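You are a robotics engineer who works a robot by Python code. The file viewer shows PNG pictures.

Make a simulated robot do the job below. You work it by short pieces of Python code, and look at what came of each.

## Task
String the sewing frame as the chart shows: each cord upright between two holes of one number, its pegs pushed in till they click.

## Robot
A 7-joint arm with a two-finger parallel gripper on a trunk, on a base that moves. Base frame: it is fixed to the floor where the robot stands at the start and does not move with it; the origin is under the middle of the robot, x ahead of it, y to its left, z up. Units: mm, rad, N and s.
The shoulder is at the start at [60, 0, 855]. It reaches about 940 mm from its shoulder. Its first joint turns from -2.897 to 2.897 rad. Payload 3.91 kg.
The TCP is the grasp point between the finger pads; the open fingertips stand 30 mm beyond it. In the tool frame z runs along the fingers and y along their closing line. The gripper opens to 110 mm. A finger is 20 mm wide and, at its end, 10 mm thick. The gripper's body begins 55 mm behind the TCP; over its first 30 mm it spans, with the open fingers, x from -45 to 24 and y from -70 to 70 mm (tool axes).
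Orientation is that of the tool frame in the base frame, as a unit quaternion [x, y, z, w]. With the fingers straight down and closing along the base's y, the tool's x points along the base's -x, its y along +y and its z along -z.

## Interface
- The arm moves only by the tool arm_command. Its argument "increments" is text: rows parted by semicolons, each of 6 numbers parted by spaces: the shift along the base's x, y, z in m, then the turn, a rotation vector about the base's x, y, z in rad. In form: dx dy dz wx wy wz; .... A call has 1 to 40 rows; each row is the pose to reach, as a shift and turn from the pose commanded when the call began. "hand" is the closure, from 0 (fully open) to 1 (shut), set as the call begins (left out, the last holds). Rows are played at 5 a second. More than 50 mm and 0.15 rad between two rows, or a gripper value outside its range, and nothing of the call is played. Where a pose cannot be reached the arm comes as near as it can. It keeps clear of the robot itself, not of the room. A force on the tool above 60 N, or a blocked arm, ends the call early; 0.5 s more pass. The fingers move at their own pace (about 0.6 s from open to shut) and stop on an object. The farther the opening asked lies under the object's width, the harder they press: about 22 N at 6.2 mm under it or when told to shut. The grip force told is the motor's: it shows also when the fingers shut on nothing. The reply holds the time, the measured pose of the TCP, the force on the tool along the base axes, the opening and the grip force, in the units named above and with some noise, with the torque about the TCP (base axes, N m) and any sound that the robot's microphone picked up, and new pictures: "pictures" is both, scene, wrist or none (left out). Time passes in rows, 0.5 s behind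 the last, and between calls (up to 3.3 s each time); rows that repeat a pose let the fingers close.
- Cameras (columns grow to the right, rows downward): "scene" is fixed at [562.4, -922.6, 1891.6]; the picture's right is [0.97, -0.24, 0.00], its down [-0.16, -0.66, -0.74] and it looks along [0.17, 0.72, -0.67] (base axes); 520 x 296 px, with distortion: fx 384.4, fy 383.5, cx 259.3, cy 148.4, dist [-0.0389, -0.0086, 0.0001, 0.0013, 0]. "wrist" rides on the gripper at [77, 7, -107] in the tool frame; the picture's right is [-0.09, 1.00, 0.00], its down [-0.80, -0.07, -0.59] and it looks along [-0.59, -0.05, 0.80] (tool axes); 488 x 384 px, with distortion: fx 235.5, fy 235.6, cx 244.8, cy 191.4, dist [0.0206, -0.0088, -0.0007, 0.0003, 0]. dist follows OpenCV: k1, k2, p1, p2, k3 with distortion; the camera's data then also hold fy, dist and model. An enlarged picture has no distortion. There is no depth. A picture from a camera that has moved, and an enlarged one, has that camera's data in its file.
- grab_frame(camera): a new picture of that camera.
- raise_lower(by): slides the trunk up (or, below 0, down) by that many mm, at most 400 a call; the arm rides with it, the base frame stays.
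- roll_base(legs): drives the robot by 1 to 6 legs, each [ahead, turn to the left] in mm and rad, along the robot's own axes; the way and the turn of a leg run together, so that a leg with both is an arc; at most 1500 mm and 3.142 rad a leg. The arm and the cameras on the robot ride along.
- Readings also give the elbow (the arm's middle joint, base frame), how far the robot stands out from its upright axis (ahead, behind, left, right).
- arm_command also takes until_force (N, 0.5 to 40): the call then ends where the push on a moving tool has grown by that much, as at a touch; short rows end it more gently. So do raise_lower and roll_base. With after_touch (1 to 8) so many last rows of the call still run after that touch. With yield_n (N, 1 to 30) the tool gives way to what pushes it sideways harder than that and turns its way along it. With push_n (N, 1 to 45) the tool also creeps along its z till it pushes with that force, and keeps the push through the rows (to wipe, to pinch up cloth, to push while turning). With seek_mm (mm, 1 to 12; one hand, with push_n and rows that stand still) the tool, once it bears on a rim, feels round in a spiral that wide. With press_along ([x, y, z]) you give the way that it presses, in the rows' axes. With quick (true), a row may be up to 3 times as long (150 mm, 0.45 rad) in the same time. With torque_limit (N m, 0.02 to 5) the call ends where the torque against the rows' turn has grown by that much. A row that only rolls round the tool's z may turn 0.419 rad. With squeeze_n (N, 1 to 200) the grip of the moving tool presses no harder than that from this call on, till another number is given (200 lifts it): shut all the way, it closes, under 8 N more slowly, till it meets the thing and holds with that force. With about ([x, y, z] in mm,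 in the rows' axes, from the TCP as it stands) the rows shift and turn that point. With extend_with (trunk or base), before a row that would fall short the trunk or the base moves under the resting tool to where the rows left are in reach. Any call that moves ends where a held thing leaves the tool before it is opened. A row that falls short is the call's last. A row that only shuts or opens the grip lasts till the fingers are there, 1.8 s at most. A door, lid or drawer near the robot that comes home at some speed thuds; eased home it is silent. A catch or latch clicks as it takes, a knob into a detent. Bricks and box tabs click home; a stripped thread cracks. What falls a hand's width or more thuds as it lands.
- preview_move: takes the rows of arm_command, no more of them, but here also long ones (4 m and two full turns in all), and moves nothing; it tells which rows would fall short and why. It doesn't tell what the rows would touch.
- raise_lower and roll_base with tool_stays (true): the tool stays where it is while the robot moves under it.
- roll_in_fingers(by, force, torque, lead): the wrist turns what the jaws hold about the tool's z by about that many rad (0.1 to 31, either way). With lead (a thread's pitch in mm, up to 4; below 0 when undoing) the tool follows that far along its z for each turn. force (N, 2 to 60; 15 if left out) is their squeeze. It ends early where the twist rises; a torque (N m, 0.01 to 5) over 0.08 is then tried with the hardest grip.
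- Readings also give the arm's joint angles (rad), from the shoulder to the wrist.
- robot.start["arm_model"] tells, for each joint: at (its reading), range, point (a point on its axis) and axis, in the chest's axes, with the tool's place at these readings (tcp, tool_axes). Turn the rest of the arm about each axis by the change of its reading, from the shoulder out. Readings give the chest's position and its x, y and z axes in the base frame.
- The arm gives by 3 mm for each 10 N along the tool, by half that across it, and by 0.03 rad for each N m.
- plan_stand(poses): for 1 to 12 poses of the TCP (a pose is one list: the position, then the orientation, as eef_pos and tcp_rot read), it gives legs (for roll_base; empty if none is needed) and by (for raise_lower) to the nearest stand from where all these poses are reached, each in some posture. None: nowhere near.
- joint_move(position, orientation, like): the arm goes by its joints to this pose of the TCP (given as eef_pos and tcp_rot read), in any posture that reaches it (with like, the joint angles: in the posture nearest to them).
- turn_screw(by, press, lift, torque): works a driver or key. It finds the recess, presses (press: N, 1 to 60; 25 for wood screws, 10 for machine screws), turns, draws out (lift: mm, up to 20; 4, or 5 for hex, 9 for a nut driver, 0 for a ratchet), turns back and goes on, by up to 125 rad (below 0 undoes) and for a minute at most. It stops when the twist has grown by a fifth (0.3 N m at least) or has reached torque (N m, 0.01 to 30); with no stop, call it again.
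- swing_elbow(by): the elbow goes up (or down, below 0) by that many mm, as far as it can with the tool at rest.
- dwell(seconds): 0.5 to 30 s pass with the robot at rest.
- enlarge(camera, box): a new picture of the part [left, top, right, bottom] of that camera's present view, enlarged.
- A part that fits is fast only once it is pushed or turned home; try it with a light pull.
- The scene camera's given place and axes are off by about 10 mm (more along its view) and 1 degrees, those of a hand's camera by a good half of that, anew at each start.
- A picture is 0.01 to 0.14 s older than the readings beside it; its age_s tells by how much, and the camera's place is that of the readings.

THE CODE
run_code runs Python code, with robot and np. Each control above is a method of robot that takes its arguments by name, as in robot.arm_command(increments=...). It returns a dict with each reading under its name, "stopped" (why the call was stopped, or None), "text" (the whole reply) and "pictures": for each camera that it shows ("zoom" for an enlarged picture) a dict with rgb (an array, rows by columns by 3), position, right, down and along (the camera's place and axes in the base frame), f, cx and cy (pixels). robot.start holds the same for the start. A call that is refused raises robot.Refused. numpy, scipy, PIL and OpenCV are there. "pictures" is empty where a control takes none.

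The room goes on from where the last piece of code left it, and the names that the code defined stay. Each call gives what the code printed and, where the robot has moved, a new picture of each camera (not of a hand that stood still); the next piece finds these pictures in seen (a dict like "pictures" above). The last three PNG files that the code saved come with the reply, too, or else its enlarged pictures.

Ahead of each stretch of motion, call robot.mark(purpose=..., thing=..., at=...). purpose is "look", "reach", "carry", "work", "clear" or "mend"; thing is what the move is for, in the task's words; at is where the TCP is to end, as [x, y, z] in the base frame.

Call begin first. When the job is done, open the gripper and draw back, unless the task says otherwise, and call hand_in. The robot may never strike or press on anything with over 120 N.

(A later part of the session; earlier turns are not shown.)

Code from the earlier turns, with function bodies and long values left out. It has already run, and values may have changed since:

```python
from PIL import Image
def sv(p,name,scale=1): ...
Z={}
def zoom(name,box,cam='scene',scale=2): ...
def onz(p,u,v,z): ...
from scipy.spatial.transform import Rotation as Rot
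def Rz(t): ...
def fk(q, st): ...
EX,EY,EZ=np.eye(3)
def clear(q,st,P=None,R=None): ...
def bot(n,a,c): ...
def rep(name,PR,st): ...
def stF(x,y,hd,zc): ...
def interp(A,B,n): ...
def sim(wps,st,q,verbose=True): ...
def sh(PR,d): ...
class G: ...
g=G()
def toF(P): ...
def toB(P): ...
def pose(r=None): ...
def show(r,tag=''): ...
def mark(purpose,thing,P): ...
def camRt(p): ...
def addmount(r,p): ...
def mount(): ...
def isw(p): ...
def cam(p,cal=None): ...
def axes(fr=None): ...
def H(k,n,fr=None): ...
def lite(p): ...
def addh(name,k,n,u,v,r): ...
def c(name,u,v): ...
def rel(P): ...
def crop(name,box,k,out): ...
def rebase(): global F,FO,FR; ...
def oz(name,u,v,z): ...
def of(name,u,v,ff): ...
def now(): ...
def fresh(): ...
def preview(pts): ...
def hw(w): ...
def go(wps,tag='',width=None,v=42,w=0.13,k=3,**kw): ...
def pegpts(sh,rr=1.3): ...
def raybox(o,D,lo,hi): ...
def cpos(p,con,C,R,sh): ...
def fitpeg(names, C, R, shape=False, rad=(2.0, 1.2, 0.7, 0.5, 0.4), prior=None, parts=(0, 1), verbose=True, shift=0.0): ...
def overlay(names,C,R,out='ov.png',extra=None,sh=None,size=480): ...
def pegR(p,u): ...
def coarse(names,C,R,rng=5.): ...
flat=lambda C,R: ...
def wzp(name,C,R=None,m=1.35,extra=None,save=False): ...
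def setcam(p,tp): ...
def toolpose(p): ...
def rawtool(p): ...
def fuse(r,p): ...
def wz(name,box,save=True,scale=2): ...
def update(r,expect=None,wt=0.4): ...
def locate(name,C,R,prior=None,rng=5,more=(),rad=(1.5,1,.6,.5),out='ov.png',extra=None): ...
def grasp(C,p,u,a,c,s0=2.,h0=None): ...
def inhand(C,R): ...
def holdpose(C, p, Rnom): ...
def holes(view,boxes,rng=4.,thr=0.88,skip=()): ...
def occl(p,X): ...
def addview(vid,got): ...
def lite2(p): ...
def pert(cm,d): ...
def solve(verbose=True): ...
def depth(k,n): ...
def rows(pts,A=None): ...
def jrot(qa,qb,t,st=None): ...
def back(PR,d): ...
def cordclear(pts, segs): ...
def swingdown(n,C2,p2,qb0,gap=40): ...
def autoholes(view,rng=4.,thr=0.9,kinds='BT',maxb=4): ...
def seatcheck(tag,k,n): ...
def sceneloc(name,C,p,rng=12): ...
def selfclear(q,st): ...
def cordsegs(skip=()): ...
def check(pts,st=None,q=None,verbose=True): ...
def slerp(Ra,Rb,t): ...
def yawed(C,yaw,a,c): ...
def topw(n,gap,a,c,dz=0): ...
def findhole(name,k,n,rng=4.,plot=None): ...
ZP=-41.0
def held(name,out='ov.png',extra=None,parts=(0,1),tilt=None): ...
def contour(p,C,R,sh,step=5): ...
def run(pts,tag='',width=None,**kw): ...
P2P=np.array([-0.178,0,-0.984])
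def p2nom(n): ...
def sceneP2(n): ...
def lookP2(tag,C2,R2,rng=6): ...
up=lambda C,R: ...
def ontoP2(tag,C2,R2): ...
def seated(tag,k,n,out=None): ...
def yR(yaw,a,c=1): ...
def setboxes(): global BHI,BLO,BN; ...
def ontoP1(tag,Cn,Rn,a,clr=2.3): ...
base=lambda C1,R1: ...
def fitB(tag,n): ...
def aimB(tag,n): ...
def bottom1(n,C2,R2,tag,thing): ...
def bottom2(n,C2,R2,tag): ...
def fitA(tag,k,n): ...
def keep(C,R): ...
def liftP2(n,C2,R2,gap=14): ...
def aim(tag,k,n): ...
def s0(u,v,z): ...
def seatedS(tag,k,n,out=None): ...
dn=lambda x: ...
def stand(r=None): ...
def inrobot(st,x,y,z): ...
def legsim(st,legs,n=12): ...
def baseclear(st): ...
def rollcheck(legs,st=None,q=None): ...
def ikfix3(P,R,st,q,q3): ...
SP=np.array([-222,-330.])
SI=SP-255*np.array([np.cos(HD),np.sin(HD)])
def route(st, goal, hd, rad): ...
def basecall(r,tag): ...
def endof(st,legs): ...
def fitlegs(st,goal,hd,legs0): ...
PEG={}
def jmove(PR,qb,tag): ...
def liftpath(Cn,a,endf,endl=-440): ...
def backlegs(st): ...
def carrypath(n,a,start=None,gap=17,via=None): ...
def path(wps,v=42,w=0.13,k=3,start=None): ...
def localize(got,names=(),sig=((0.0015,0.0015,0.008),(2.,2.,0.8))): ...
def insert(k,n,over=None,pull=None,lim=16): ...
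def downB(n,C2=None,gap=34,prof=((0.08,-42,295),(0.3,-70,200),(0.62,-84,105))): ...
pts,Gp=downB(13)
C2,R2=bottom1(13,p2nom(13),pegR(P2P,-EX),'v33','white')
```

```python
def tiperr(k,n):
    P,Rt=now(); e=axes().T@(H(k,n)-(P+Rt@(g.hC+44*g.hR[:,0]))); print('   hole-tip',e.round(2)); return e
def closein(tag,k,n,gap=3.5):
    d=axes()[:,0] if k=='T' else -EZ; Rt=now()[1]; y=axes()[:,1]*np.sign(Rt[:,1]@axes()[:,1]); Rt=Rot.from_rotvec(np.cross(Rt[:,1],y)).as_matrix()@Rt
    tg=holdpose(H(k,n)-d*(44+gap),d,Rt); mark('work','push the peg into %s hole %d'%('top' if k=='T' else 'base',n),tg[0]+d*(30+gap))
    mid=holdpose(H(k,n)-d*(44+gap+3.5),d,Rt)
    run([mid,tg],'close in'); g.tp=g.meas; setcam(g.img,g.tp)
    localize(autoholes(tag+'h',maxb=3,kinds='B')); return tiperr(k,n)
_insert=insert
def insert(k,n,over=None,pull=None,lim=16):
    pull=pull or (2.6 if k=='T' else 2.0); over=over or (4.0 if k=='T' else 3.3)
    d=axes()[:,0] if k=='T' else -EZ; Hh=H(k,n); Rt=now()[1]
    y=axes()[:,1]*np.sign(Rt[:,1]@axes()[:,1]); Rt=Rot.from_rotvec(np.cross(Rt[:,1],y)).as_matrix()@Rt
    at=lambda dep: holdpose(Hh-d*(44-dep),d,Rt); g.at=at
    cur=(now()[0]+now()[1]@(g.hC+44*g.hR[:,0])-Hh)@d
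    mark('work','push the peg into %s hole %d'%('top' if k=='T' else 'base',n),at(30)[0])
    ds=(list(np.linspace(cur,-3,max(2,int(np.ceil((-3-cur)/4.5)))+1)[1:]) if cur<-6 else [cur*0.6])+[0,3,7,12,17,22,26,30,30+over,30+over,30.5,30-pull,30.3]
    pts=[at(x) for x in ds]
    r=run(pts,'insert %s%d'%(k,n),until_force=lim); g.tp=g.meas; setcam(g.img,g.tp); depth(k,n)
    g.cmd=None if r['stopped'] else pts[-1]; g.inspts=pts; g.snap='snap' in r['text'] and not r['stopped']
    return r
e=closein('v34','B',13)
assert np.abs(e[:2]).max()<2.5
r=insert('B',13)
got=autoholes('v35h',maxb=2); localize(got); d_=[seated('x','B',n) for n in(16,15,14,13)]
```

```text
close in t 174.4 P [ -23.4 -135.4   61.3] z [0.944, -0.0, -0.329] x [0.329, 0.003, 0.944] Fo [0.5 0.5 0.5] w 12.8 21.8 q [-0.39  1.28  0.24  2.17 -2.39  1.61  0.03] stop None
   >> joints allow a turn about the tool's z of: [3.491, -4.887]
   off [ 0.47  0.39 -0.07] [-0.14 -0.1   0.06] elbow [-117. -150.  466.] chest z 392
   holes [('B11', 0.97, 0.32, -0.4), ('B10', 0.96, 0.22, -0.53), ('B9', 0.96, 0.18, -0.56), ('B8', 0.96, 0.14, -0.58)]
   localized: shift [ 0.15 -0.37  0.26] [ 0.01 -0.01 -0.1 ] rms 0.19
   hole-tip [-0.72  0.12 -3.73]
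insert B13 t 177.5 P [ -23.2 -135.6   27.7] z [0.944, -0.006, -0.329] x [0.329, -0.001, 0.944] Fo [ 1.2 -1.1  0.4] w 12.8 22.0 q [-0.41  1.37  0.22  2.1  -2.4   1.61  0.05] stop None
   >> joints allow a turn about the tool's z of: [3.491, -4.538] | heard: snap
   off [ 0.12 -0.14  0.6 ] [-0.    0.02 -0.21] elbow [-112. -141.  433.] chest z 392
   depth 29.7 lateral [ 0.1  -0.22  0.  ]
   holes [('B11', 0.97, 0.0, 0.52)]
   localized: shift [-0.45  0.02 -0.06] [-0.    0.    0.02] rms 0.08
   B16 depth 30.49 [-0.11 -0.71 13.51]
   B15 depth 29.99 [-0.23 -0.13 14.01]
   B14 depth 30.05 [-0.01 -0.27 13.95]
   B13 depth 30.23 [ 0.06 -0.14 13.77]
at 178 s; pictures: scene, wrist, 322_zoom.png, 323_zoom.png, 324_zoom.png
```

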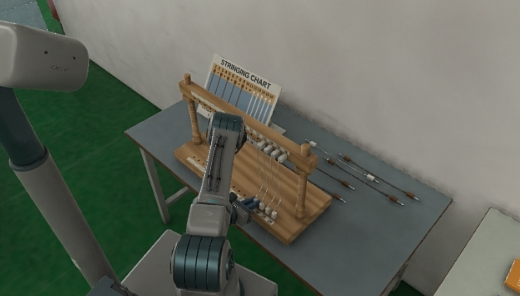

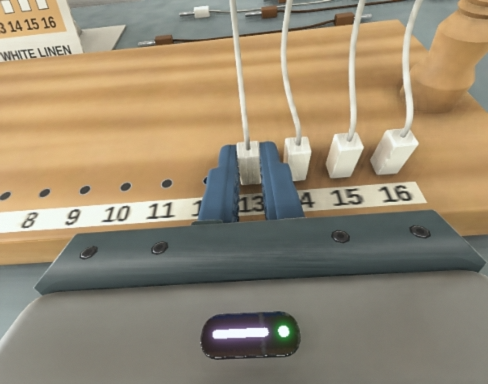

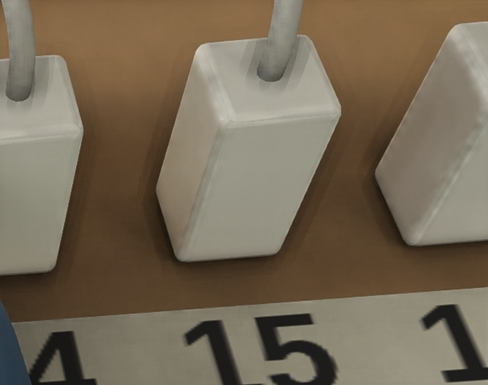

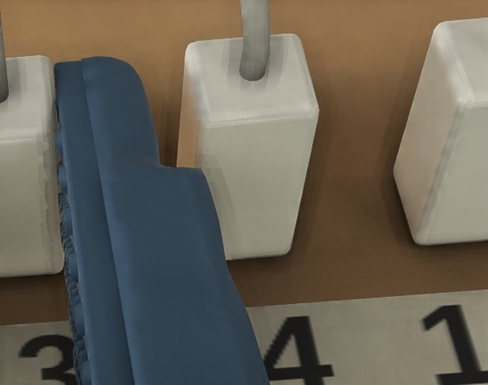

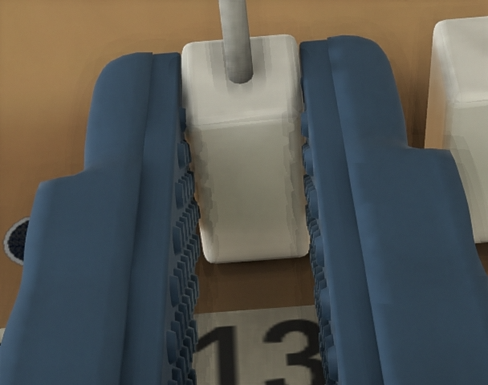

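```python
STRUNG=[16,15,14,13]; setboxes()
def outpath(Pend,yaw=-80,a=10):
    A=now(); l=A[0][1]; Re=yR(yaw,a)
    w=[(*back(A,30),15),(np.array([-82,l-25,75.]),yR(-8,45))]
    if l>-60: w.append((np.array([-88,-150,95.]),yR(-25,25)))
    w+=[(np.array([-88,-300,105.]),yR(-45,12)),(np.array([-60,-450,110.]),yR(-68,8)),(np.array(Pend,float),Re)]
    return [A]+path(w,v=44,w=0.13,k=2)
def fwdlegs(st,goal):
    D=np.array(goal)-st[:2]; d=np.linalg.norm(D); a=np.arctan2(D[1],D[0])-st[2]
    return [[round(float(d),1),round(float(np.clip(2*a,-0.06,0.06)),4)]]
def pickplan(nm,a,st,qa,q3s=(0,0.3,0.5),gap=60):
    Cn,Rn=PEG[nm]; Gn=grasp(Cn,Rn[:,0],EZ,a,1,s0=1.5,h0=-4.7+10*np.sin(np.radians(a))); pre=back(Gn,gap)
    for q3 in q3s:
        qb,e=ikfix3(*pre,st,[0.3,1,0,1.3,-0.3,0.8,-1.4],q3); print(nm,a,q3,qb.round(2),round(e,1),'way',min(clear(qa*(1-t)+qb*t,st) for t in np.linspace(0,1,15)),end=' | ')
        check(path([Gn],v=20,start=pre),q=qb,st=st)
pts=outpath([70,-520,110]); q=check(pts); preview(pts); print(cordclear(pts[4:],cordsegs()))
lg=fwdlegs(stand(),SP); print(stand(),lg); e_=rollcheck(lg,q=q)
for a_ in(10,15,20): pickplan('Wa',a_,e_,q)
```

```text
rows 23 q [-0.13  1.05 -0.8   1.89 -2.08 -0.59  0.36] err 0 margin 0.11 dq 0.38 q6min 0.06 self 36 (35, 'hand(10, -58, -69)', 'cords')
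preview: every row is in reach
(27, 0, (5, -19, 25))
(np.float64(-465.7113451389279), np.float64(-397.2590972129133), np.float64(0.2565348938749895), np.float64(391.81809182713755)) [[252.8, 0.0255]]
end [-222.03 -330.      0.28  391.82] legs/chest clear [24 34] arm (50, 'fore', 'postR') tcp [ 317. -439.  110.]
Wa 10 0 [ 0.27  1.17  0.    1.34 -0.29  0.66 -1.33] 0.3 way (49, 'upper', 'postR') | rows 6 q [ 0.29  1.3  -0.    1.25 -0.3   0.61 -1.33] err 0 margin 0.76 dq 0.04 q6min 0.61 self 273 (24, 'upper', 'postR')
Wa 10 0.3 [ 0.45  1.19  0.3   1.34 -0.7   0.75 -1.08] 0.0 way (50, 'upper', 'postR') | rows 6 q [ 0.44  1.32  0.26  1.25 -0.7   0.69 -1.09] err 0 margin 0.74 dq 0.04 q6min 0.69 self 259 (29, 'upper', 'postR')
Wa 10 0.5 [ 0.57  1.24  0.5   1.34 -0.94  0.84 -0.96] 0.0 way (48, 'upper', 'postR') | rows 6 q [ 0.54  1.35  0.43  1.25 -0.93  0.77 -0.98] err 0 margin 0.71 dq 0.03 q6min 0.77 self 248 (32, 'upper', 'postR')
Wa 15 0 [ 0.23  1.18  0.    1.33 -0.42  0.69 -1.19] 0.0 way (47, 'upper', 'postR') | rows 6 q [ 0.25  1.31 -0.01  1.24 -0.43  0.64 -1.19] err 0 margin 0.75 dq 0.04 q6min 0.64 self 276 (22, 'upper', 'postR')
Wa 15 0.3 [ 0.41  1.21  0.3   1.33 -0.8   0.8  -0.96] 0.2 way (46, 'upper', 'postR') | rows 6 q [ 0.4   1.33  0.26  1.24 -0.81  0.74 -0.98] err 0 margin 0.73 dq 0.03 q6min 0.74 self 264 (24, 'upper', 'postR')
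Wa 15 0.5 [ 0.53  1.25  0.5   1.33 -1.03  0.9  -0.86] 0.0 way (44, 'upper', 'postR') | rows 6 q [ 0.5   1.36  0.43  1.24 -1.02  0.83 -0.88] err 0 margin 0.70 dq 0.03 q6min 0.83 self 253 (27, 'upper', 'postR')
Wa 20 0 [ 0.19  1.2   0.    1.31 -0.53  0.74 -1.06] 0.0 way (43, 'upper', 'postR') | rows 6 q [ 0.21  1.32 -0.01  1.23 -0.54  0.69 -1.06] err 0 margin 0.74 dq 0.03 q6min 0.69 self 279 (20, 'upper', 'postR')
Wa 20 0.3 [ 0.37  1.22  0.3   1.31 -0.89  0.86 -0.87] 0.0 way (41, 'upper', 'postR') | rows 6 q [ 0.37  1.34  0.25  1.23 -0.9   0.8  -0.88] err 0 margin 0.72 dq 0.03 q6min 0.80 self 268 (20, 'upper', 'postR')
Wa 20 0.5 [ 0.48  1.27  0.5   1.31 -1.1   0.97 -0.78] 0.2 way (39, 'upper', 'postR') | rows 6 q [ 0.47  1.37  0.42  1.23 -1.1   0.89 -0.8 ] err 0 margin 0.69 dq 0.03 q6min 0.89 self 258 (21, 'upper', 'postR')
at 178 s; pictures: scene, wrist
```

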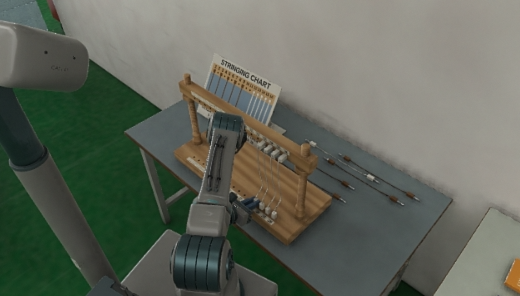

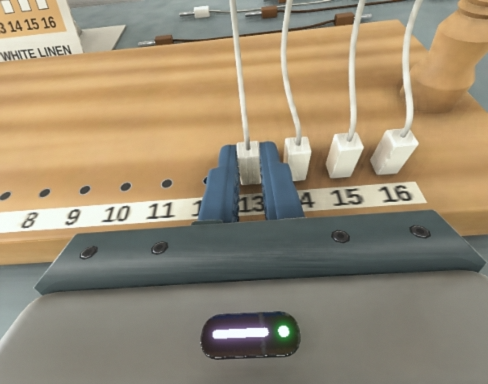

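```python
def outpath(Pend,yaw=-85,a=20,lean=30,zz=130):
    A=now(); l=A[0][1]; Re=yR(yaw,a)
    w=[(*back(A,30),15),(np.array([-85,l-30,80.]),yR(-15,55))]
    if l>-60: w.append((np.array([-88,-170,zz-15.]),yR(-35,42)))
    w+=[(np.array([-85,-320,zz*1.]),yR(-60,lean+5)),(np.array([-50,-480,zz*1.]),yR(-80,lean)),(np.array(Pend,float),Re)]
    return [A]+path(w,v=42,w=0.12,k=2)
for lean,zz in((25,120),(30,130),(35,150)):
    pts=outpath([70,-545,120],lean=lean,zz=zz); q=check(pts); print(cordclear(pts[4:],cordsegs())); rollcheck(lg,q=q)
```

```text
rows 23 q [ 0.62  0.85  0.21  1.9  -1.08  0.56 -0.91] err 0 margin 0.13 dq 0.23 q6min 0.46 self 33 (34, 'hand(10, -58, -69)', 'cords')
(28, 0, (5, -19, 25))
end [-222.03 -330.      0.28  391.82] legs/chest clear [24 34] arm (88, 'fore', 'bar') tcp [ 317. -464.  120.]
rows 23 q [ 0.62  0.85  0.22  1.9  -1.09  0.56 -0.91] err 0 margin 0.12 dq 0.24 q6min 0.51 self 33 (35, 'hand(10, -58, -69)', 'cords')
(28, 0, (5, -19, 25))
end [-222.03 -330.      0.28  391.82] legs/chest clear [24 34] arm (88, 'fore', 'bar') tcp [ 317. -464.  120.]
rows 23 q [ 0.63  0.85  0.22  1.9  -1.09  0.57 -0.9 ] err 0 margin 0.12 dq 0.24 q6min 0.54 self 33 (36, 'hand(10, -58, -69)', 'cords')
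(28, 0, (5, -19, 25))
end [-222.03 -330.      0.28  391.82] legs/chest clear [24 34] arm (88, 'fore', 'bar') tcp [ 317. -464.  120.]
at 178 s; pictures: none, as the robot has not moved
```

```python
pts=outpath([140,-535,110],lean=28,zz=125); q=check(pts); preview(pts); rollcheck(lg,q=q)
Cn,Rn=PEG['Wa']; a_=18; Gn=grasp(Cn,Rn[:,0],EZ,a_,1,s0=1.5,h0=-1.6); pre=back(Gn,55)
mark('reach','peg of the fifth white cord',Gn[0]); r=run(pts,'out',width=19.5); assert not r['stopped']
lg=fwdlegs(stand(),SP); rollcheck(lg); basecall(robot.roll_base(legs=lg),'forward')
pts=path([pre],v=35,k=2); q=check(pts); check(path([Gn],v=20,start=pre),q=q)
```

```text
rows 25 q [ 0.61  0.98  0.28  1.63 -0.98  0.7  -1.04] err 0 margin 0.13 dq 0.21 q6min 0.51 self 33 (36, 'hand(10, -58, -69)', 'cords')
preview: every row is in reach
end [-222.03 -330.      0.28  391.82] legs/chest clear [24 34] arm (99, 'fore', 'bar') tcp [ 387. -452.  110.]
out t 183.6 P [ 140.  -535.2  111.8] z [0.029, -0.333, -0.943] x [0.076, -0.939, 0.334] Fo [ 0.2 -0.7  0.1] w 19.2 0.0 q [ 0.78  1.04  0.54  1.64 -1.21  0.85 -0.93] stop None
   >> joints allow a turn about the tool's z of: [5.585, -2.094]
   off [-0.35  0.32  1.71] [ 0.39 -0.07 -0.29] elbow [-100. -538.  557.] chest z 392
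end [-221.98 -330.      0.28  391.52] legs/chest clear [24 34] arm (101, 'fore', 'bar') tcp [ 386. -453.  112.]
forward t 185.7 P [ 386.2 -452.4  110.9] z [0.039, -0.333, -0.942] x [0.102, -0.936, 0.336] Fo [-0.4  0.5 -0.3] w 19.2 0.0 q [ 0.78  1.04  0.54  1.64 -1.21  0.85 -0.93] stop None
   stand [-223.04 -331.17    0.28  392.02]
rows 7 q [ 0.5   1.28  0.51  1.31 -1.09  0.94 -0.81] err 0 margin 0.78 dq 0.07 q6min 0.85 self 245 (41, 'upper', 'postR')
rows 6 q [ 0.48  1.37  0.44  1.23 -1.08  0.87 -0.83] err 0 margin 0.69 dq 0.03 q6min 0.87 self 256 (24, 'upper', 'postR')
at 186 s; pictures: scene, wrist
```

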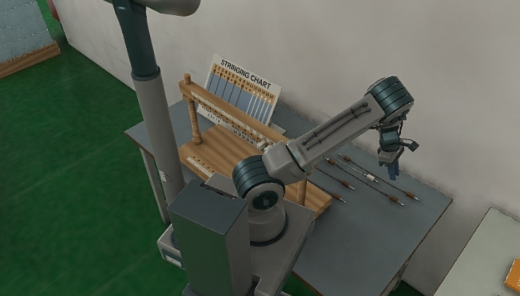

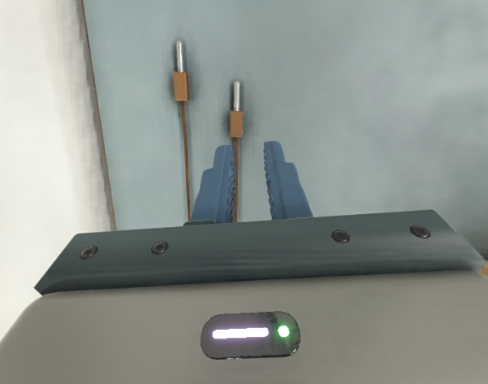

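```python
r=run(pts,'over Wa',width=24)
Cn,Rn=locate('v36',Cn,Rn,flat,rng=8)
check(path([grasp(Cn,Rn[:,0],EZ,a_,1)],v=20))
zoom('s19',[250,110,380,200])
```

```text
over Wa t 187.5 P [ 437.3 -332.1   39.1] z [0.0, -0.314, -0.95] x [0.001, -0.95, 0.314] Fo [-0.7 -0.3  0.9] w 23.9 0.0 q [ 0.53  1.29  0.55  1.31 -1.13  0.97 -0.79] stop None
   >> joints allow a turn about the tool's z of: [4.887, -2.269]
   off [-1.01 -0.51  1.04] [-0.25  0.01  0.04] elbow [ 202. -387.  468.] chest z 393
C [ 437.56 -356.68  -40.87] axis [-0.001, -1.0, 0.0] y [1.0, -0.001, 0.0] sd [0.02 0.04 0.35] [0.2 0.2 0.1] rms 0.25  shifts []
   in tool [-1.57 -0.26 83.71] [0.95 0.   0.31]
rows 6 q [ 0.51  1.39  0.48  1.23 -1.12  0.89 -0.82] err 0 margin 0.67 dq 0.03 q6min 0.89 self 253 (25, 'upper', 'postR')
s19 (295, 520, 3) {'f': 1253.1, 'cx': 77.6, 'cy': 125.9}
at 188 s; pictures: scene, wrist, ov.png, s19.png
```

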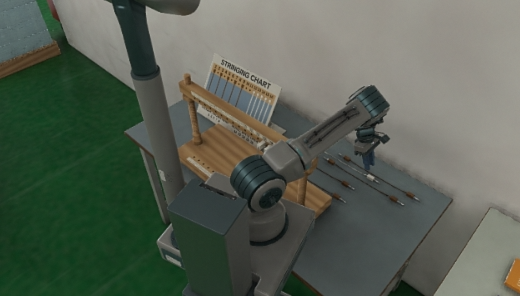

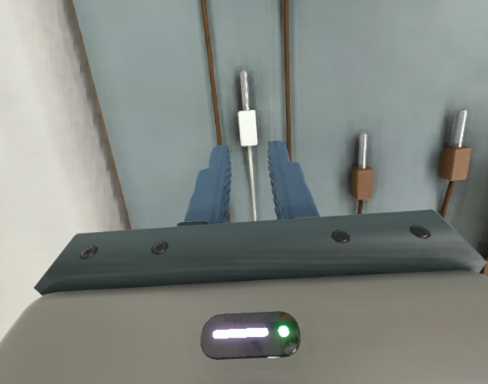

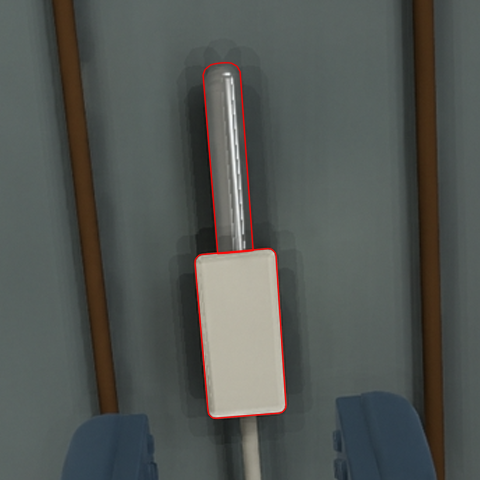

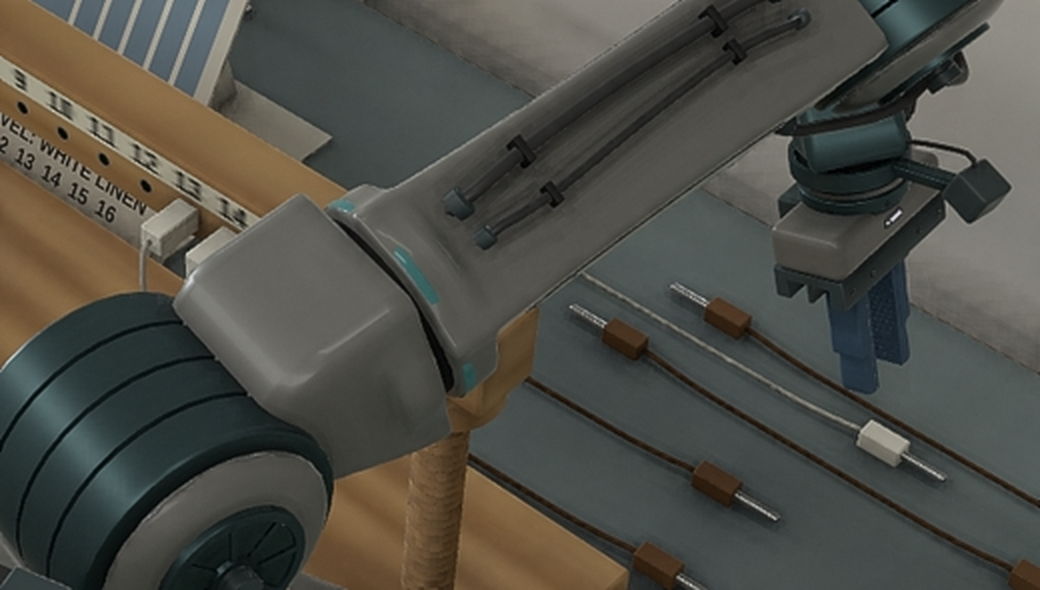

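```python
def ontoP1(tag,Cn,Rn,a,clr=2.3,width=24):
    h0=-7+clr+10*np.sin(np.radians(a)); Cn=Cn.copy(); Cn[2]=0.6*Cn[2]+0.4*ZP
    Gn=grasp(Cn,Rn[:,0],EZ,a,1,s0=0.8,h0=h0); r=go([Gn],'onto peg',v=22,k=2,width=width)
    Cn,Rn=locate(tag,Cn,Rn,flat,rng=3); print('   residual',grasp(Cn,Rn[:,0],EZ,a,1,s0=0.8,h0=h0)[0]-now()[0])
    keep(Cn,Rn); return Cn,Rn
Cn,Rn=ontoP1('v37',Cn,Rn,a_)
def liftpath(Cn,a,endf,endl=-440):
    A=now(); f0,l0=Cn[:2]; pd=A[1]@g.hR[:,0]; yaw=np.degrees(np.arctan2(pd[1],pd[0]))
    l1=l0+50 if l0<-400 else l0
    w=[(A[0]+[0,0,30],A[1]),yawed([f0,(l0+l1)/2,150],yaw,a,1),(*yawed([f0,l1,255],yaw+4,a,1),26),(*yawed([f0-8,l1-8,305],yaw+8,a,1),16)]
    if f0-endf>90: w.append(yawed([endf+45,(l1+2*endl)/3,303],-65,a,1))
    w+=[(*yawed([endf+10,endl+4,285],-58,a,1),22),(*yawed([endf,endl,269],-55,a,1),10)]
    return [A,A]+path(w,v=40,w=0.13,k=5.4)
pts=liftpath(Cn,a_,215); q=check(pts); preview(pts)
lg=backlegs(stand()); print(lg); e_=rollcheck(lg,q=q)
```

```text
onto peg t 189.2 P [ 438.6 -348.5  -16.1] z [0.005, -0.307, -0.952] x [-0.002, -0.952, 0.307] Fo [ 0.3 -0.3  0.5] w 23.9 0.0 q [ 0.52  1.4   0.5   1.23 -1.16  0.9  -0.8 ] stop None
   >> joints allow a turn about the tool's z of: [4.887, -2.269]
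   off [ 0.17 -0.43 -1.56] [ 0.18 -0.23  0.07] elbow [ 207. -388.  426.] chest z 393
C [ 438.02 -356.37  -40.74] axis [0.0, -1.0, -0.001] y [1.0, 0.0, 0.0] sd [0.02 0.07 0.27] [0.2 0.2 0.1] rms 0.35  shifts []
   in tool [-0.35 -0.21 26.59] [ 0.95 -0.    0.31]
   residual [0.31 0.65 1.51]
rows 28 q [ 1.06  0.26  0.64  2.32 -0.82  0.52 -1.65] err 0 margin 0.24 dq 0.13 q6min 0.52 self 118 (25, 'upper', 'postR')
preview: every row is in reach
[[-252.7, 0.0]]
end [-466.86 -400.88    0.28  392.92] legs/chest clear [27 56] arm (73, 'hand(-31, -58, -69)', 'bar') tcp [ -32. -504.  294.]
at 189 s; pictures: scene, wrist, ov.png
```

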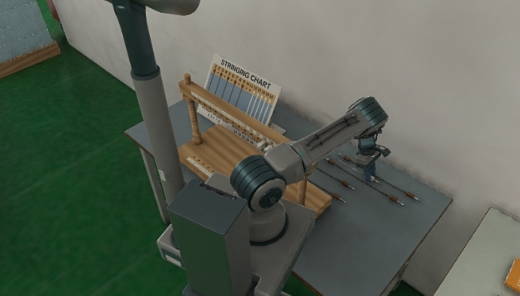

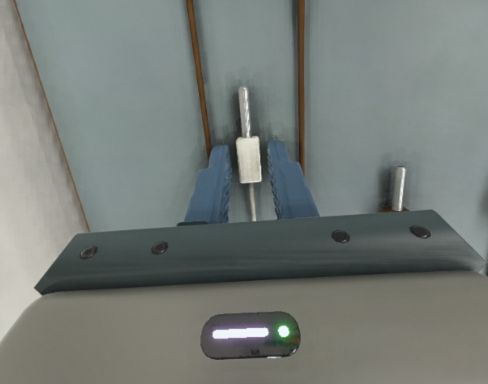

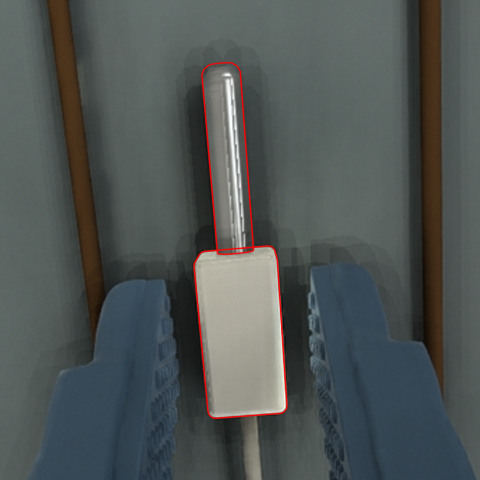

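```python
mark('carry','fifth white cord to top hole 12',topw(12,17,20,1)[0]); r=run(pts,'lift',width=0); assert 12<r['gripper_width']<14.5
sv(g.img,'a.png')
def backlegs(st,goal=None):
    goal=SI if goal is None else goal
    D=np.array(goal)-st[:2]; d=np.linalg.norm(D); a=np.arctan2(-D[1],-D[0])-st[2]
    return [[-round(float(d),1),round(float(np.clip(2*a,-0.05,0.05)),4)]]
lg=backlegs(stand()); print(lg); rollcheck(lg); basecall(robot.roll_base(legs=lg),'reverse')
zoom('s18',[280,190,390,290])
```

```text
lift t 195.2 P [ 210.3 -434.3  294.9] z [0.166, -0.252, -0.953] x [0.541, -0.785, 0.302] Fo [-0.4 -1.   0. ] w 12.8 22.3 q [ 1.33  0.34  0.96  2.32 -0.96  0.63 -1.52] stop None
   >> joints allow a turn about the tool's z of: [6.283, -1.745]
   off [-0.2   0.1   0.65] [-0.    0.36 -0.51] elbow [ -67. -426.  742.] chest z 393
[[-252.5, -0.0425]]
end [-468.29 -395.99    0.24  392.72] legs/chest clear [23 56] arm (77, 'hand(-50, 0, -125)', 'postR') tcp [ -39. -517.  296.]
reverse t 197.9 P [ -37.8 -516.3  295.2] z [0.157, -0.26, -0.953] x [0.509, -0.806, 0.303] Fo [ 0.3 -0.4  0.2] w 12.8 21.5 q [ 1.33  0.34  0.96  2.32 -0.96  0.63 -1.52] stop None
   stand [-467.02 -395.02    0.24  391.32]
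s18 (295, 520, 3) {'f': 1117.9, 'cx': 38.0, 'cy': -121.5}
at 199 s; pictures: scene, wrist, a.png, s18.png
```

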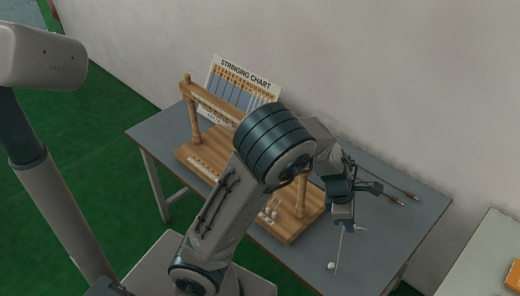

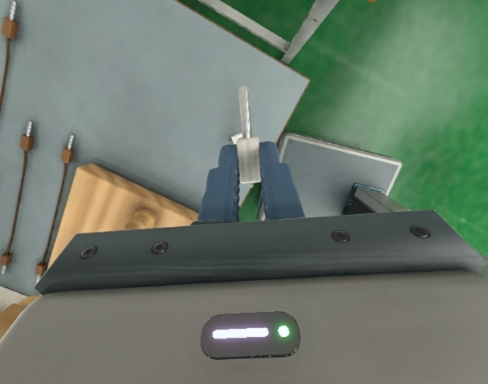

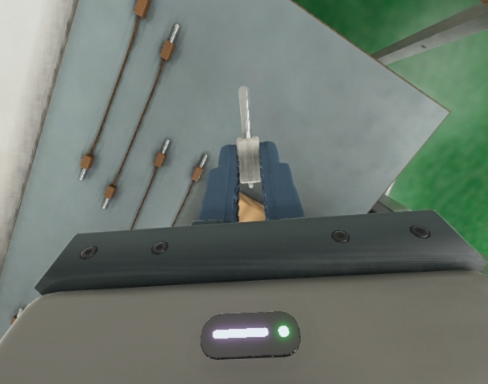

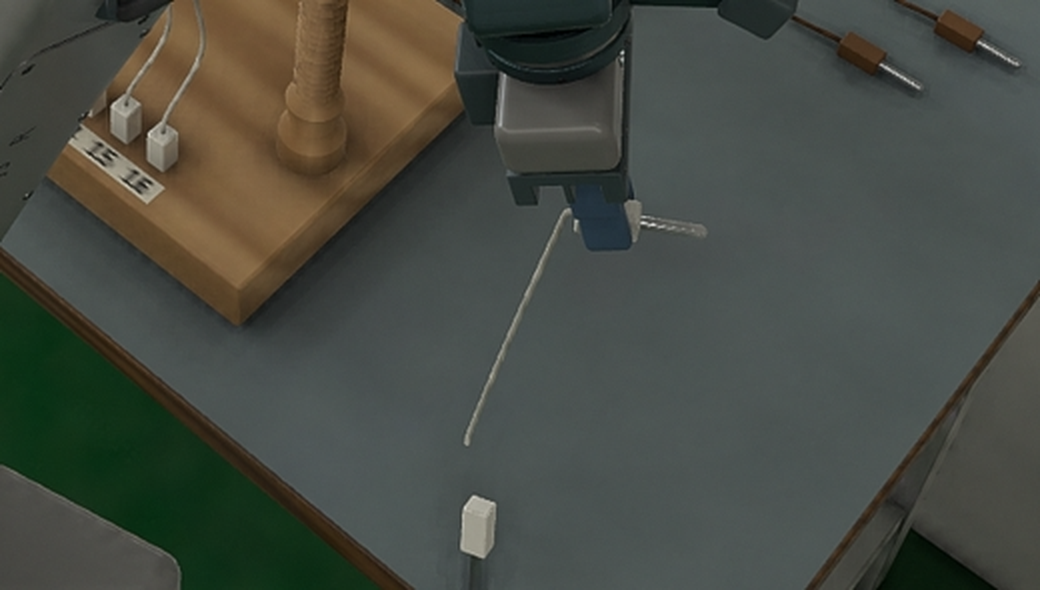

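```python
ims=[]
for i in range(4):
    p=robot.enlarge(camera='scene',box=[280,190,390,290])['pictures']['zoom']; ims.append(np.asarray(p['rgb']).astype(np.uint8)); print(p['age_s']); Z['s18']=p
Image.fromarray(np.vstack([np.hstack(ims[:2]),np.hstack(ims[2:])])).save('a.png')
```

```text
0.083
0.108
0.103
0.108
at 205 s; pictures: a.png
```

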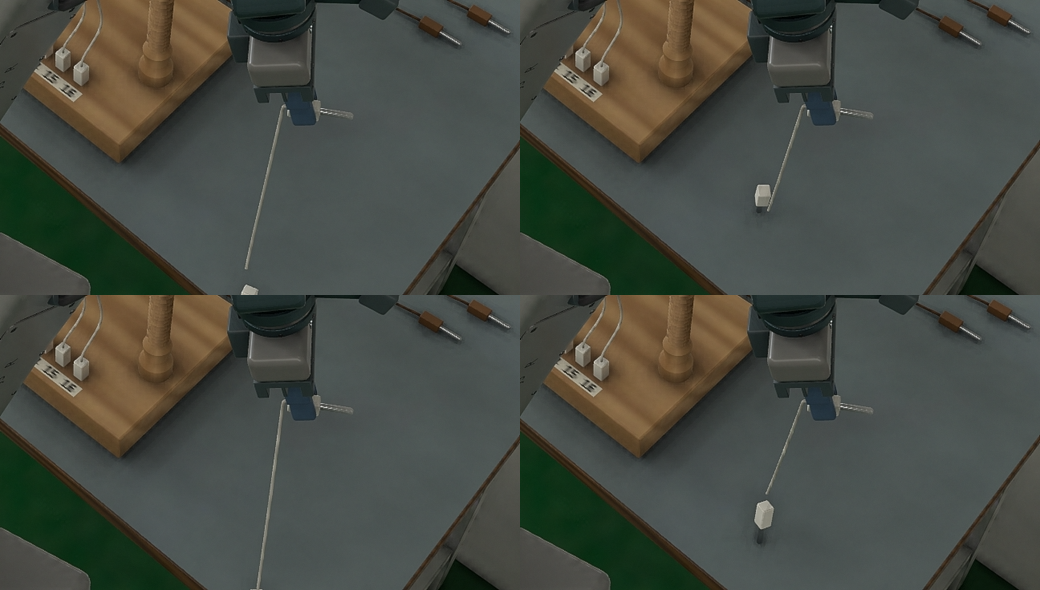

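```python
A=now(); C0=A[0]+A[1]@g.hC; print(C0)
tg=yawed([25,-480,238],-52,a_,1)
pts=path([tg],v=12,k=2); pts+=[pts[-1]]*3; check(pts)
mark('mend','calm the swinging lower peg of the white cord',tg[0]); r=run(pts,'calm')
ims=[]
for i in range(2):
    p=robot.enlarge(camera='scene',box=[280,190,390,290])['pictures']['zoom']; ims.append(np.asarray(p['rgb']).astype(np.uint8)); Z['s18']=dict(p)
Image.fromarray(np.hstack(ims)).save('a.png')
```

```text
[ -33.9  -523.55  269.4 ]
rows 12 q [ 1.    0.48  0.76  2.2  -1.07  0.64 -1.42] err 0 margin 0.25 dq 0.05 q6min 0.63 self 120 (66, 'hand(-31, -58, -69)', 'bar')
calm t 208.1 P [  19.9 -475.3  264. ] z [0.187, -0.244, -0.952] x [0.583, -0.752, 0.307] Fo [ 0.2 -0.  -0.3] w 12.8 21.9 q [ 1.07  0.51  0.86  2.2  -1.12  0.69 -1.37] stop None
   >> mean force: [0.21, 0.15, -0.2] | joints allow a turn about the tool's z of: [6.283, -1.745]
   off [-0.47 -1.26  0.5 ] [-0.09 -0.01 -0.22] elbow [-246. -520.  712.] chest z 391
at 209 s; pictures: scene, wrist, a.png
```

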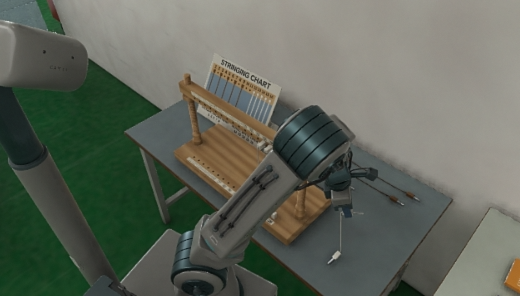

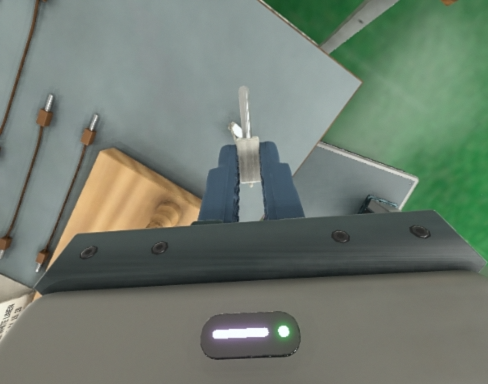

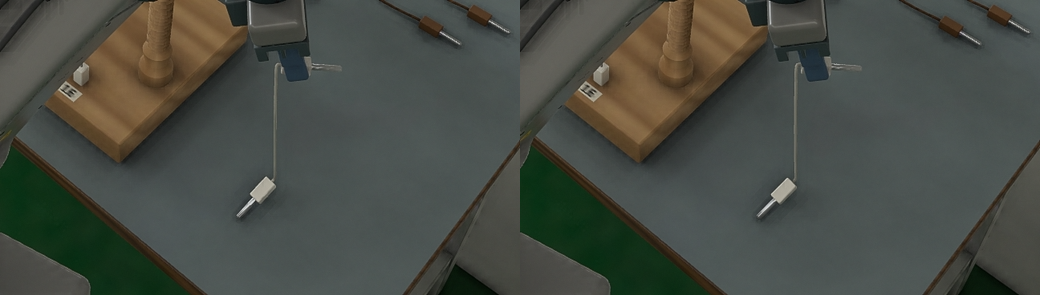

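```python
tipx=onz(cam(Z['s18']),238,217,-45.); print(tipx)
pd=Rz(np.radians(-50))@EX; via=yawed([tipx[0]+17*pd[0],tipx[1]+17*pd[1],277],-50,a_,1)
def carrypath(n,a,start=None,gap=20,via=None):
    l=H('T',n)[1]; A=start or now(); C0=A[0]+A[1]@g.hC
    w=[] if via is None else list(via)
    w+=[yawed([-56,-400,281],-42,a,1),yawed([-60,-330,281],-30,a,1),yawed([-54,l-40,281],-4,a,1),(*topw(n,52,a,1,1),22),(*topw(n,34,a,1),12),(*topw(n,gap,a,1),12)]
    return path(w,v=36,w=0.13,k=5.4,start=A)
p2=carrypath(12,a_,via=[(*via,10),(via[0]+[0,1,3],via[1],1.5)]); check(p2); preview(p2)
mark('carry','fifth white cord to top hole 12',p2[-1][0]); r=run(p2,'carry'); C,R=aimB('v38',12); zoom('s17',[205,180,291.7,229.3])
```

```text
[   6.08 -463.31  -45.  ]
rows 26 q [ 0.28  0.51  0.93  2.08 -1.    0.76 -1.61] err 0 margin 0.13 dq 0.11 q6min 0.55 self 134 (67, 'hand(-31, -58, -69)', 'bar')
preview: every row is in reach
carry t 214.5 P [ -25.5 -105.3  302.4] z [0.309, 0.002, -0.951] x [0.951, 0.004, 0.309] Fo [-0.2 -0.1  0.7] w 12.8 21.7 q [ 0.4   0.61  1.11  2.08 -1.12  0.87 -1.53] stop None
   >> joints allow a turn about the tool's z of: [6.283, -1.571]
   off [-0.19  0.02  0.69] [ 0.01 -0.04  0.31] elbow [-174. -386.  694.] chest z 392
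   holes [('T12', 0.87, 0.21, -1.61), ('T11', 0.89, 0.72, -1.7), ('T10', 0.87, 1.34, -2.17)]
   holes [('B11', 0.99, 0.41, -0.64), ('B10', 0.98, 0.47, -0.64), ('B9', 0.99, 0.51, -0.7), ('B8', 0.99, 0.55, -0.72), ('B7', 0.97, 0.58, -0.83), ('B6', 0.97, 0.63, -0.86), ('B5', 0.96, 0.67, -0.87), ('B4', 0.96, 0.75, -0.87), ('B3', 0.96, 0.8, -0.9), ('B2', 0.96, 0.89, -0.92)]
   localized: shift [ 0.51 -0.08 -0.55] [-0.04 -0.01 -0.08] rms 0.28
   free fit: offset from pick 0.39
   in tool [-0.4  -0.13 26.57] was [-0.35  0.   26.59]
   hole-tip [19.69 -0.29 -0.07] tilt deg [ 0.    0.04 -0.27]
s17 (295, 520, 3) {'f': 2288.6, 'cx': 325.4, 'cy': -188.8}
at 216 s; pictures: scene, wrist, ov.png, s17.png
```

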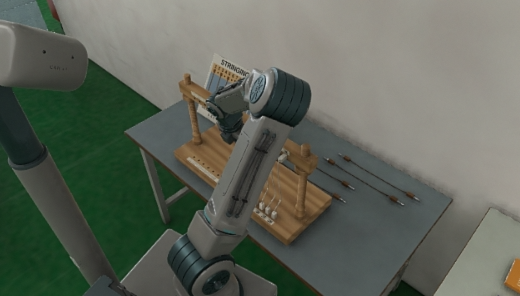

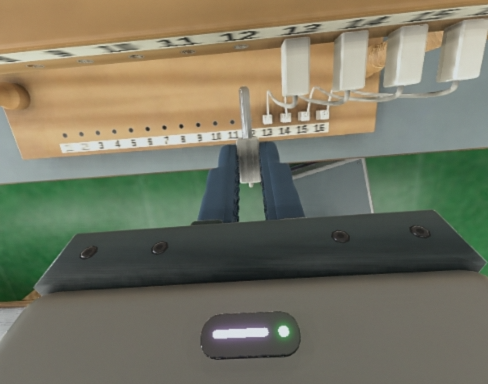

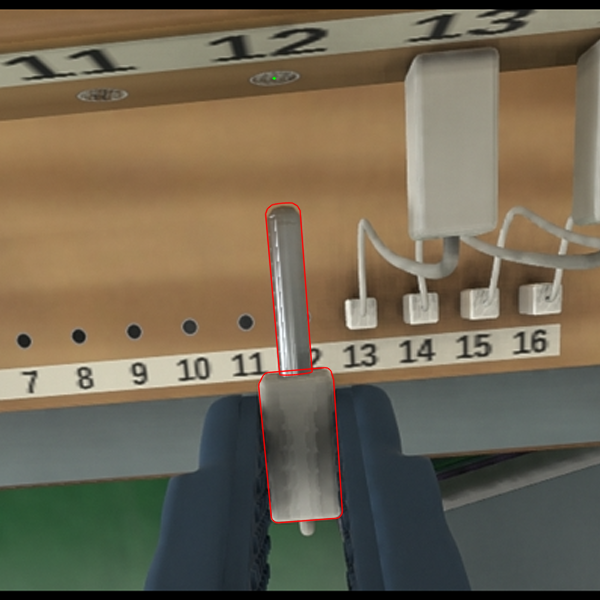

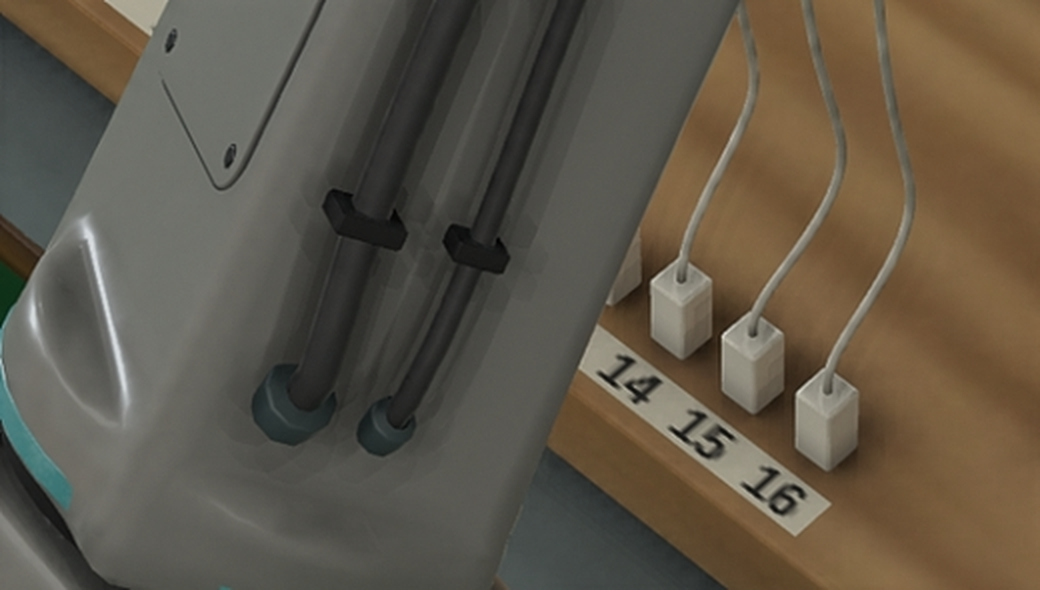

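```python
r=insert('T',12)
pts,Gp=downB(12); q=check(pts); preview(pts); print(cordclear(pts[5:],cordsegs()+[([17,-105,276],[-40,-105,15])]))
q2=check(path([Gp,bot(12,20,-1)],start=pts[-1],v=15),q=q); print(fk(q2,stand())[2][3])
```

```text
insert T12 t 219.5 P [  26.  -106.1  303.2] z [0.309, 0.001, -0.951] x [0.951, -0.004, 0.309] Fo [0.8 1.3 3. ] w 12.8 22.3 q [ 0.4   0.7   1.08  1.95 -1.13  0.92 -1.63] stop None
   >> joints allow a turn about the tool's z of: [6.283, -1.396] | heard: snap
   off [ 0.25 -0.86  1.41] [ 0.12 -0.12 -0.03] elbow [-148. -392.  672.] chest z 391
   depth 30.6 lateral [-0.   -0.84  1.52]
rows 16 q [-0.5   1.29  0.35  2.2  -2.26  1.51  0.03] err 0 margin 0.22 dq 0.22 q6min 0.74 self 38 (51, 'hand(88, 7, -120)', 'cords')
preview: every row is in reach
(33, 9, (5, 19, 25))
rows 9 q [-0.63  1.34  0.08  2.03 -2.27  1.43  0.12] err 0 margin 0.37 dq 0.04 q6min 1.41 self 46 (47, 'hand(-31, -30, -69)', 'board')
[-165.78  -90.99  441.23]
at 220 s; pictures: scene, wrist
```

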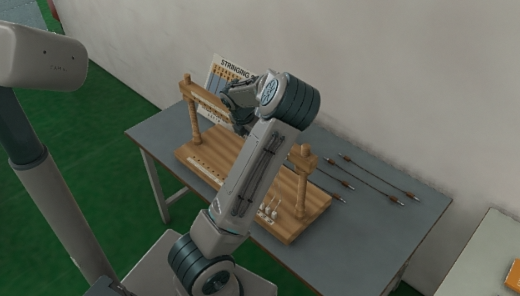

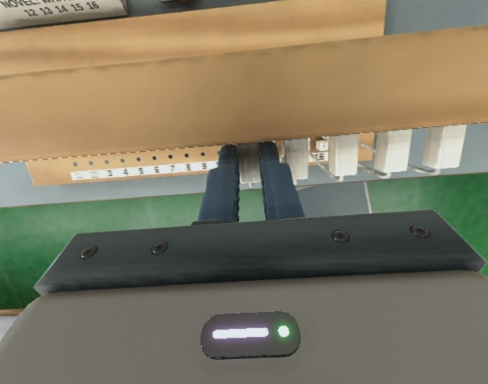

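```python
for q3 in(0.5,0.7):
    q_,e=ikfix3(*bot(12,20,-1),stand(),q2,q3); print(q3,round(e,1),clear(q_,stand()),fk(q_,stand())[2][3].round())
C2,R2=bottom1(12,p2nom(12),pegR(P2P,-EX),'v39','white')
assert g.last['joint angles'][2]<0.7
C,R=bottom2(12,C2,R2,'v39')
```

```text
0.5 0.1 (26, 'fore', 'cords') [ -65. -213.  393.]
0.7 0.0 (-3, 'fore', 'cords') [ -41. -290.  338.]
rows 16 q [-0.5   1.29  0.35  2.2  -2.26  1.51  0.03] err 0 margin 0.22 dq 0.22 q6min 0.74 self 38 (51, 'hand(88, 7, -120)', 'cords')
down t 223.1 P [ -94.  -105.1   34.6] z [0.862, -0.001, -0.507] x [0.507, -0.001, 0.862] Fo [-0.1  0.6 -0.3] w 19.9 0.0 q [-0.33  1.35  0.48  2.21 -2.34  1.63 -0.08] stop None
   >> joints allow a turn about the tool's z of: [3.665, -4.712]
   off [ 0.55  0.45 -0.37] [0.09 0.26 0.01] elbow [ -98. -164.  444.] chest z 390
   holes [('B11', 0.98, 0.85, -0.25), ('B10', 0.98, 0.76, -0.26), ('B9', 0.96, 0.53, -0.4), ('B8', 0.96, 0.4, -0.42), ('B7', 0.96, 0.24, -0.43)]
   localized: shift [-0.5  -0.9   0.66] [ 0.02 -0.02 -0.07] rms 0.31
C [ -45.27 -106.27    4.77] axis [-0.164, 0.013, -0.986] y [-0.007, -1.0, -0.012] sd [0.18 0.03 0.24] [0.1 0.4 0.3] rms 0.52  shifts []
   in tool [-0.84  0.82 58.76] [-0.93 -0.01  0.36]
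onto P2 t 224.5 P [ -68.9 -105.3   16.9] z [0.866, 0.007, -0.499] x [0.499, -0.013, 0.866] Fo [ 0.3  0.1 -0.7] w 24.0 0.1 q [-0.31  1.38  0.44  2.13 -2.41  1.59 -0.09] stop None
   >> joints allow a turn about the tool's z of: [3.665, -4.712]
   off [-2.    1.21 -1.92] [ 0.07  0.09 -0.03] elbow [ -93. -169.  433.] chest z 392
   holes [('B11', 0.98, 0.64, -1.51), ('B10', 0.98, 0.45, -1.51), ('B9', 0.96, 0.16, -1.64), ('B8', 0.96, -0.07, -1.64), ('B7', 0.96, -0.32, -1.65)]
   localized: shift [ 0.54 -0.86  0.95] [ 0.03 -0.02 -0.05] rms 0.37
C [ -44.84 -106.26    4.4 ] axis [-0.181, 0.013, -0.983] y [-0.005, -1.0, -0.013] sd [0.13 0.02 0.19] [0.1 0.3 0.2] rms 0.40  shifts []
   in tool [ 0.13  0.32 27.58] [-0.94  0.    0.33]
   residual [ 1.89 -0.34  0.6 ]
rows 10 q [-0.55  1.23  0.17  2.13 -2.29  1.5   0.06] err 0 margin 0.38 dq 0.05 q6min 1.50 self 55 (66, 'hand(10, 0, -69)', 'cords')
lift P2 t 227.1 P [ -24.9 -105.1   71.2] z [0.942, 0.004, -0.337] x [0.337, 0.001, 0.942] Fo [ 0.3 -0.1  0. ] w 13.0 21.9 q [-0.37  1.28  0.33  2.13 -2.38  1.62 -0.07] stop None
   >> joints allow a turn about the tool's z of: [3.665, -4.712]
   off [ 1.5  -0.29  1.75] [-0.01  0.14  0.34] elbow [-109. -157.  468.] chest z 394
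   holes [('B12', 0.97, 0.74, 0.0), ('B10', 0.97, 0.88, 0.03), ('B9', 0.96, 0.84, -0.05), ('B8', 0.95, 0.89, -0.04), ('B7', 0.96, 0.93, -0.03)]
   localized: shift [ 0.1  -0.75 -0.18] [-0.    0.   -0.02] rms 0.19
   in tool [-0.91 -0.22 27.04] [-0.942, 0.0, 0.336] was [ 0.13  0.   27.58] [-0.943, 0.0, 0.334]
   hole-tip [ -0.46   0.65 -14.44] tilt deg [ 0.02 -0.04  0.  ]
at 227 s; pictures: scene, wrist, ov.png
```

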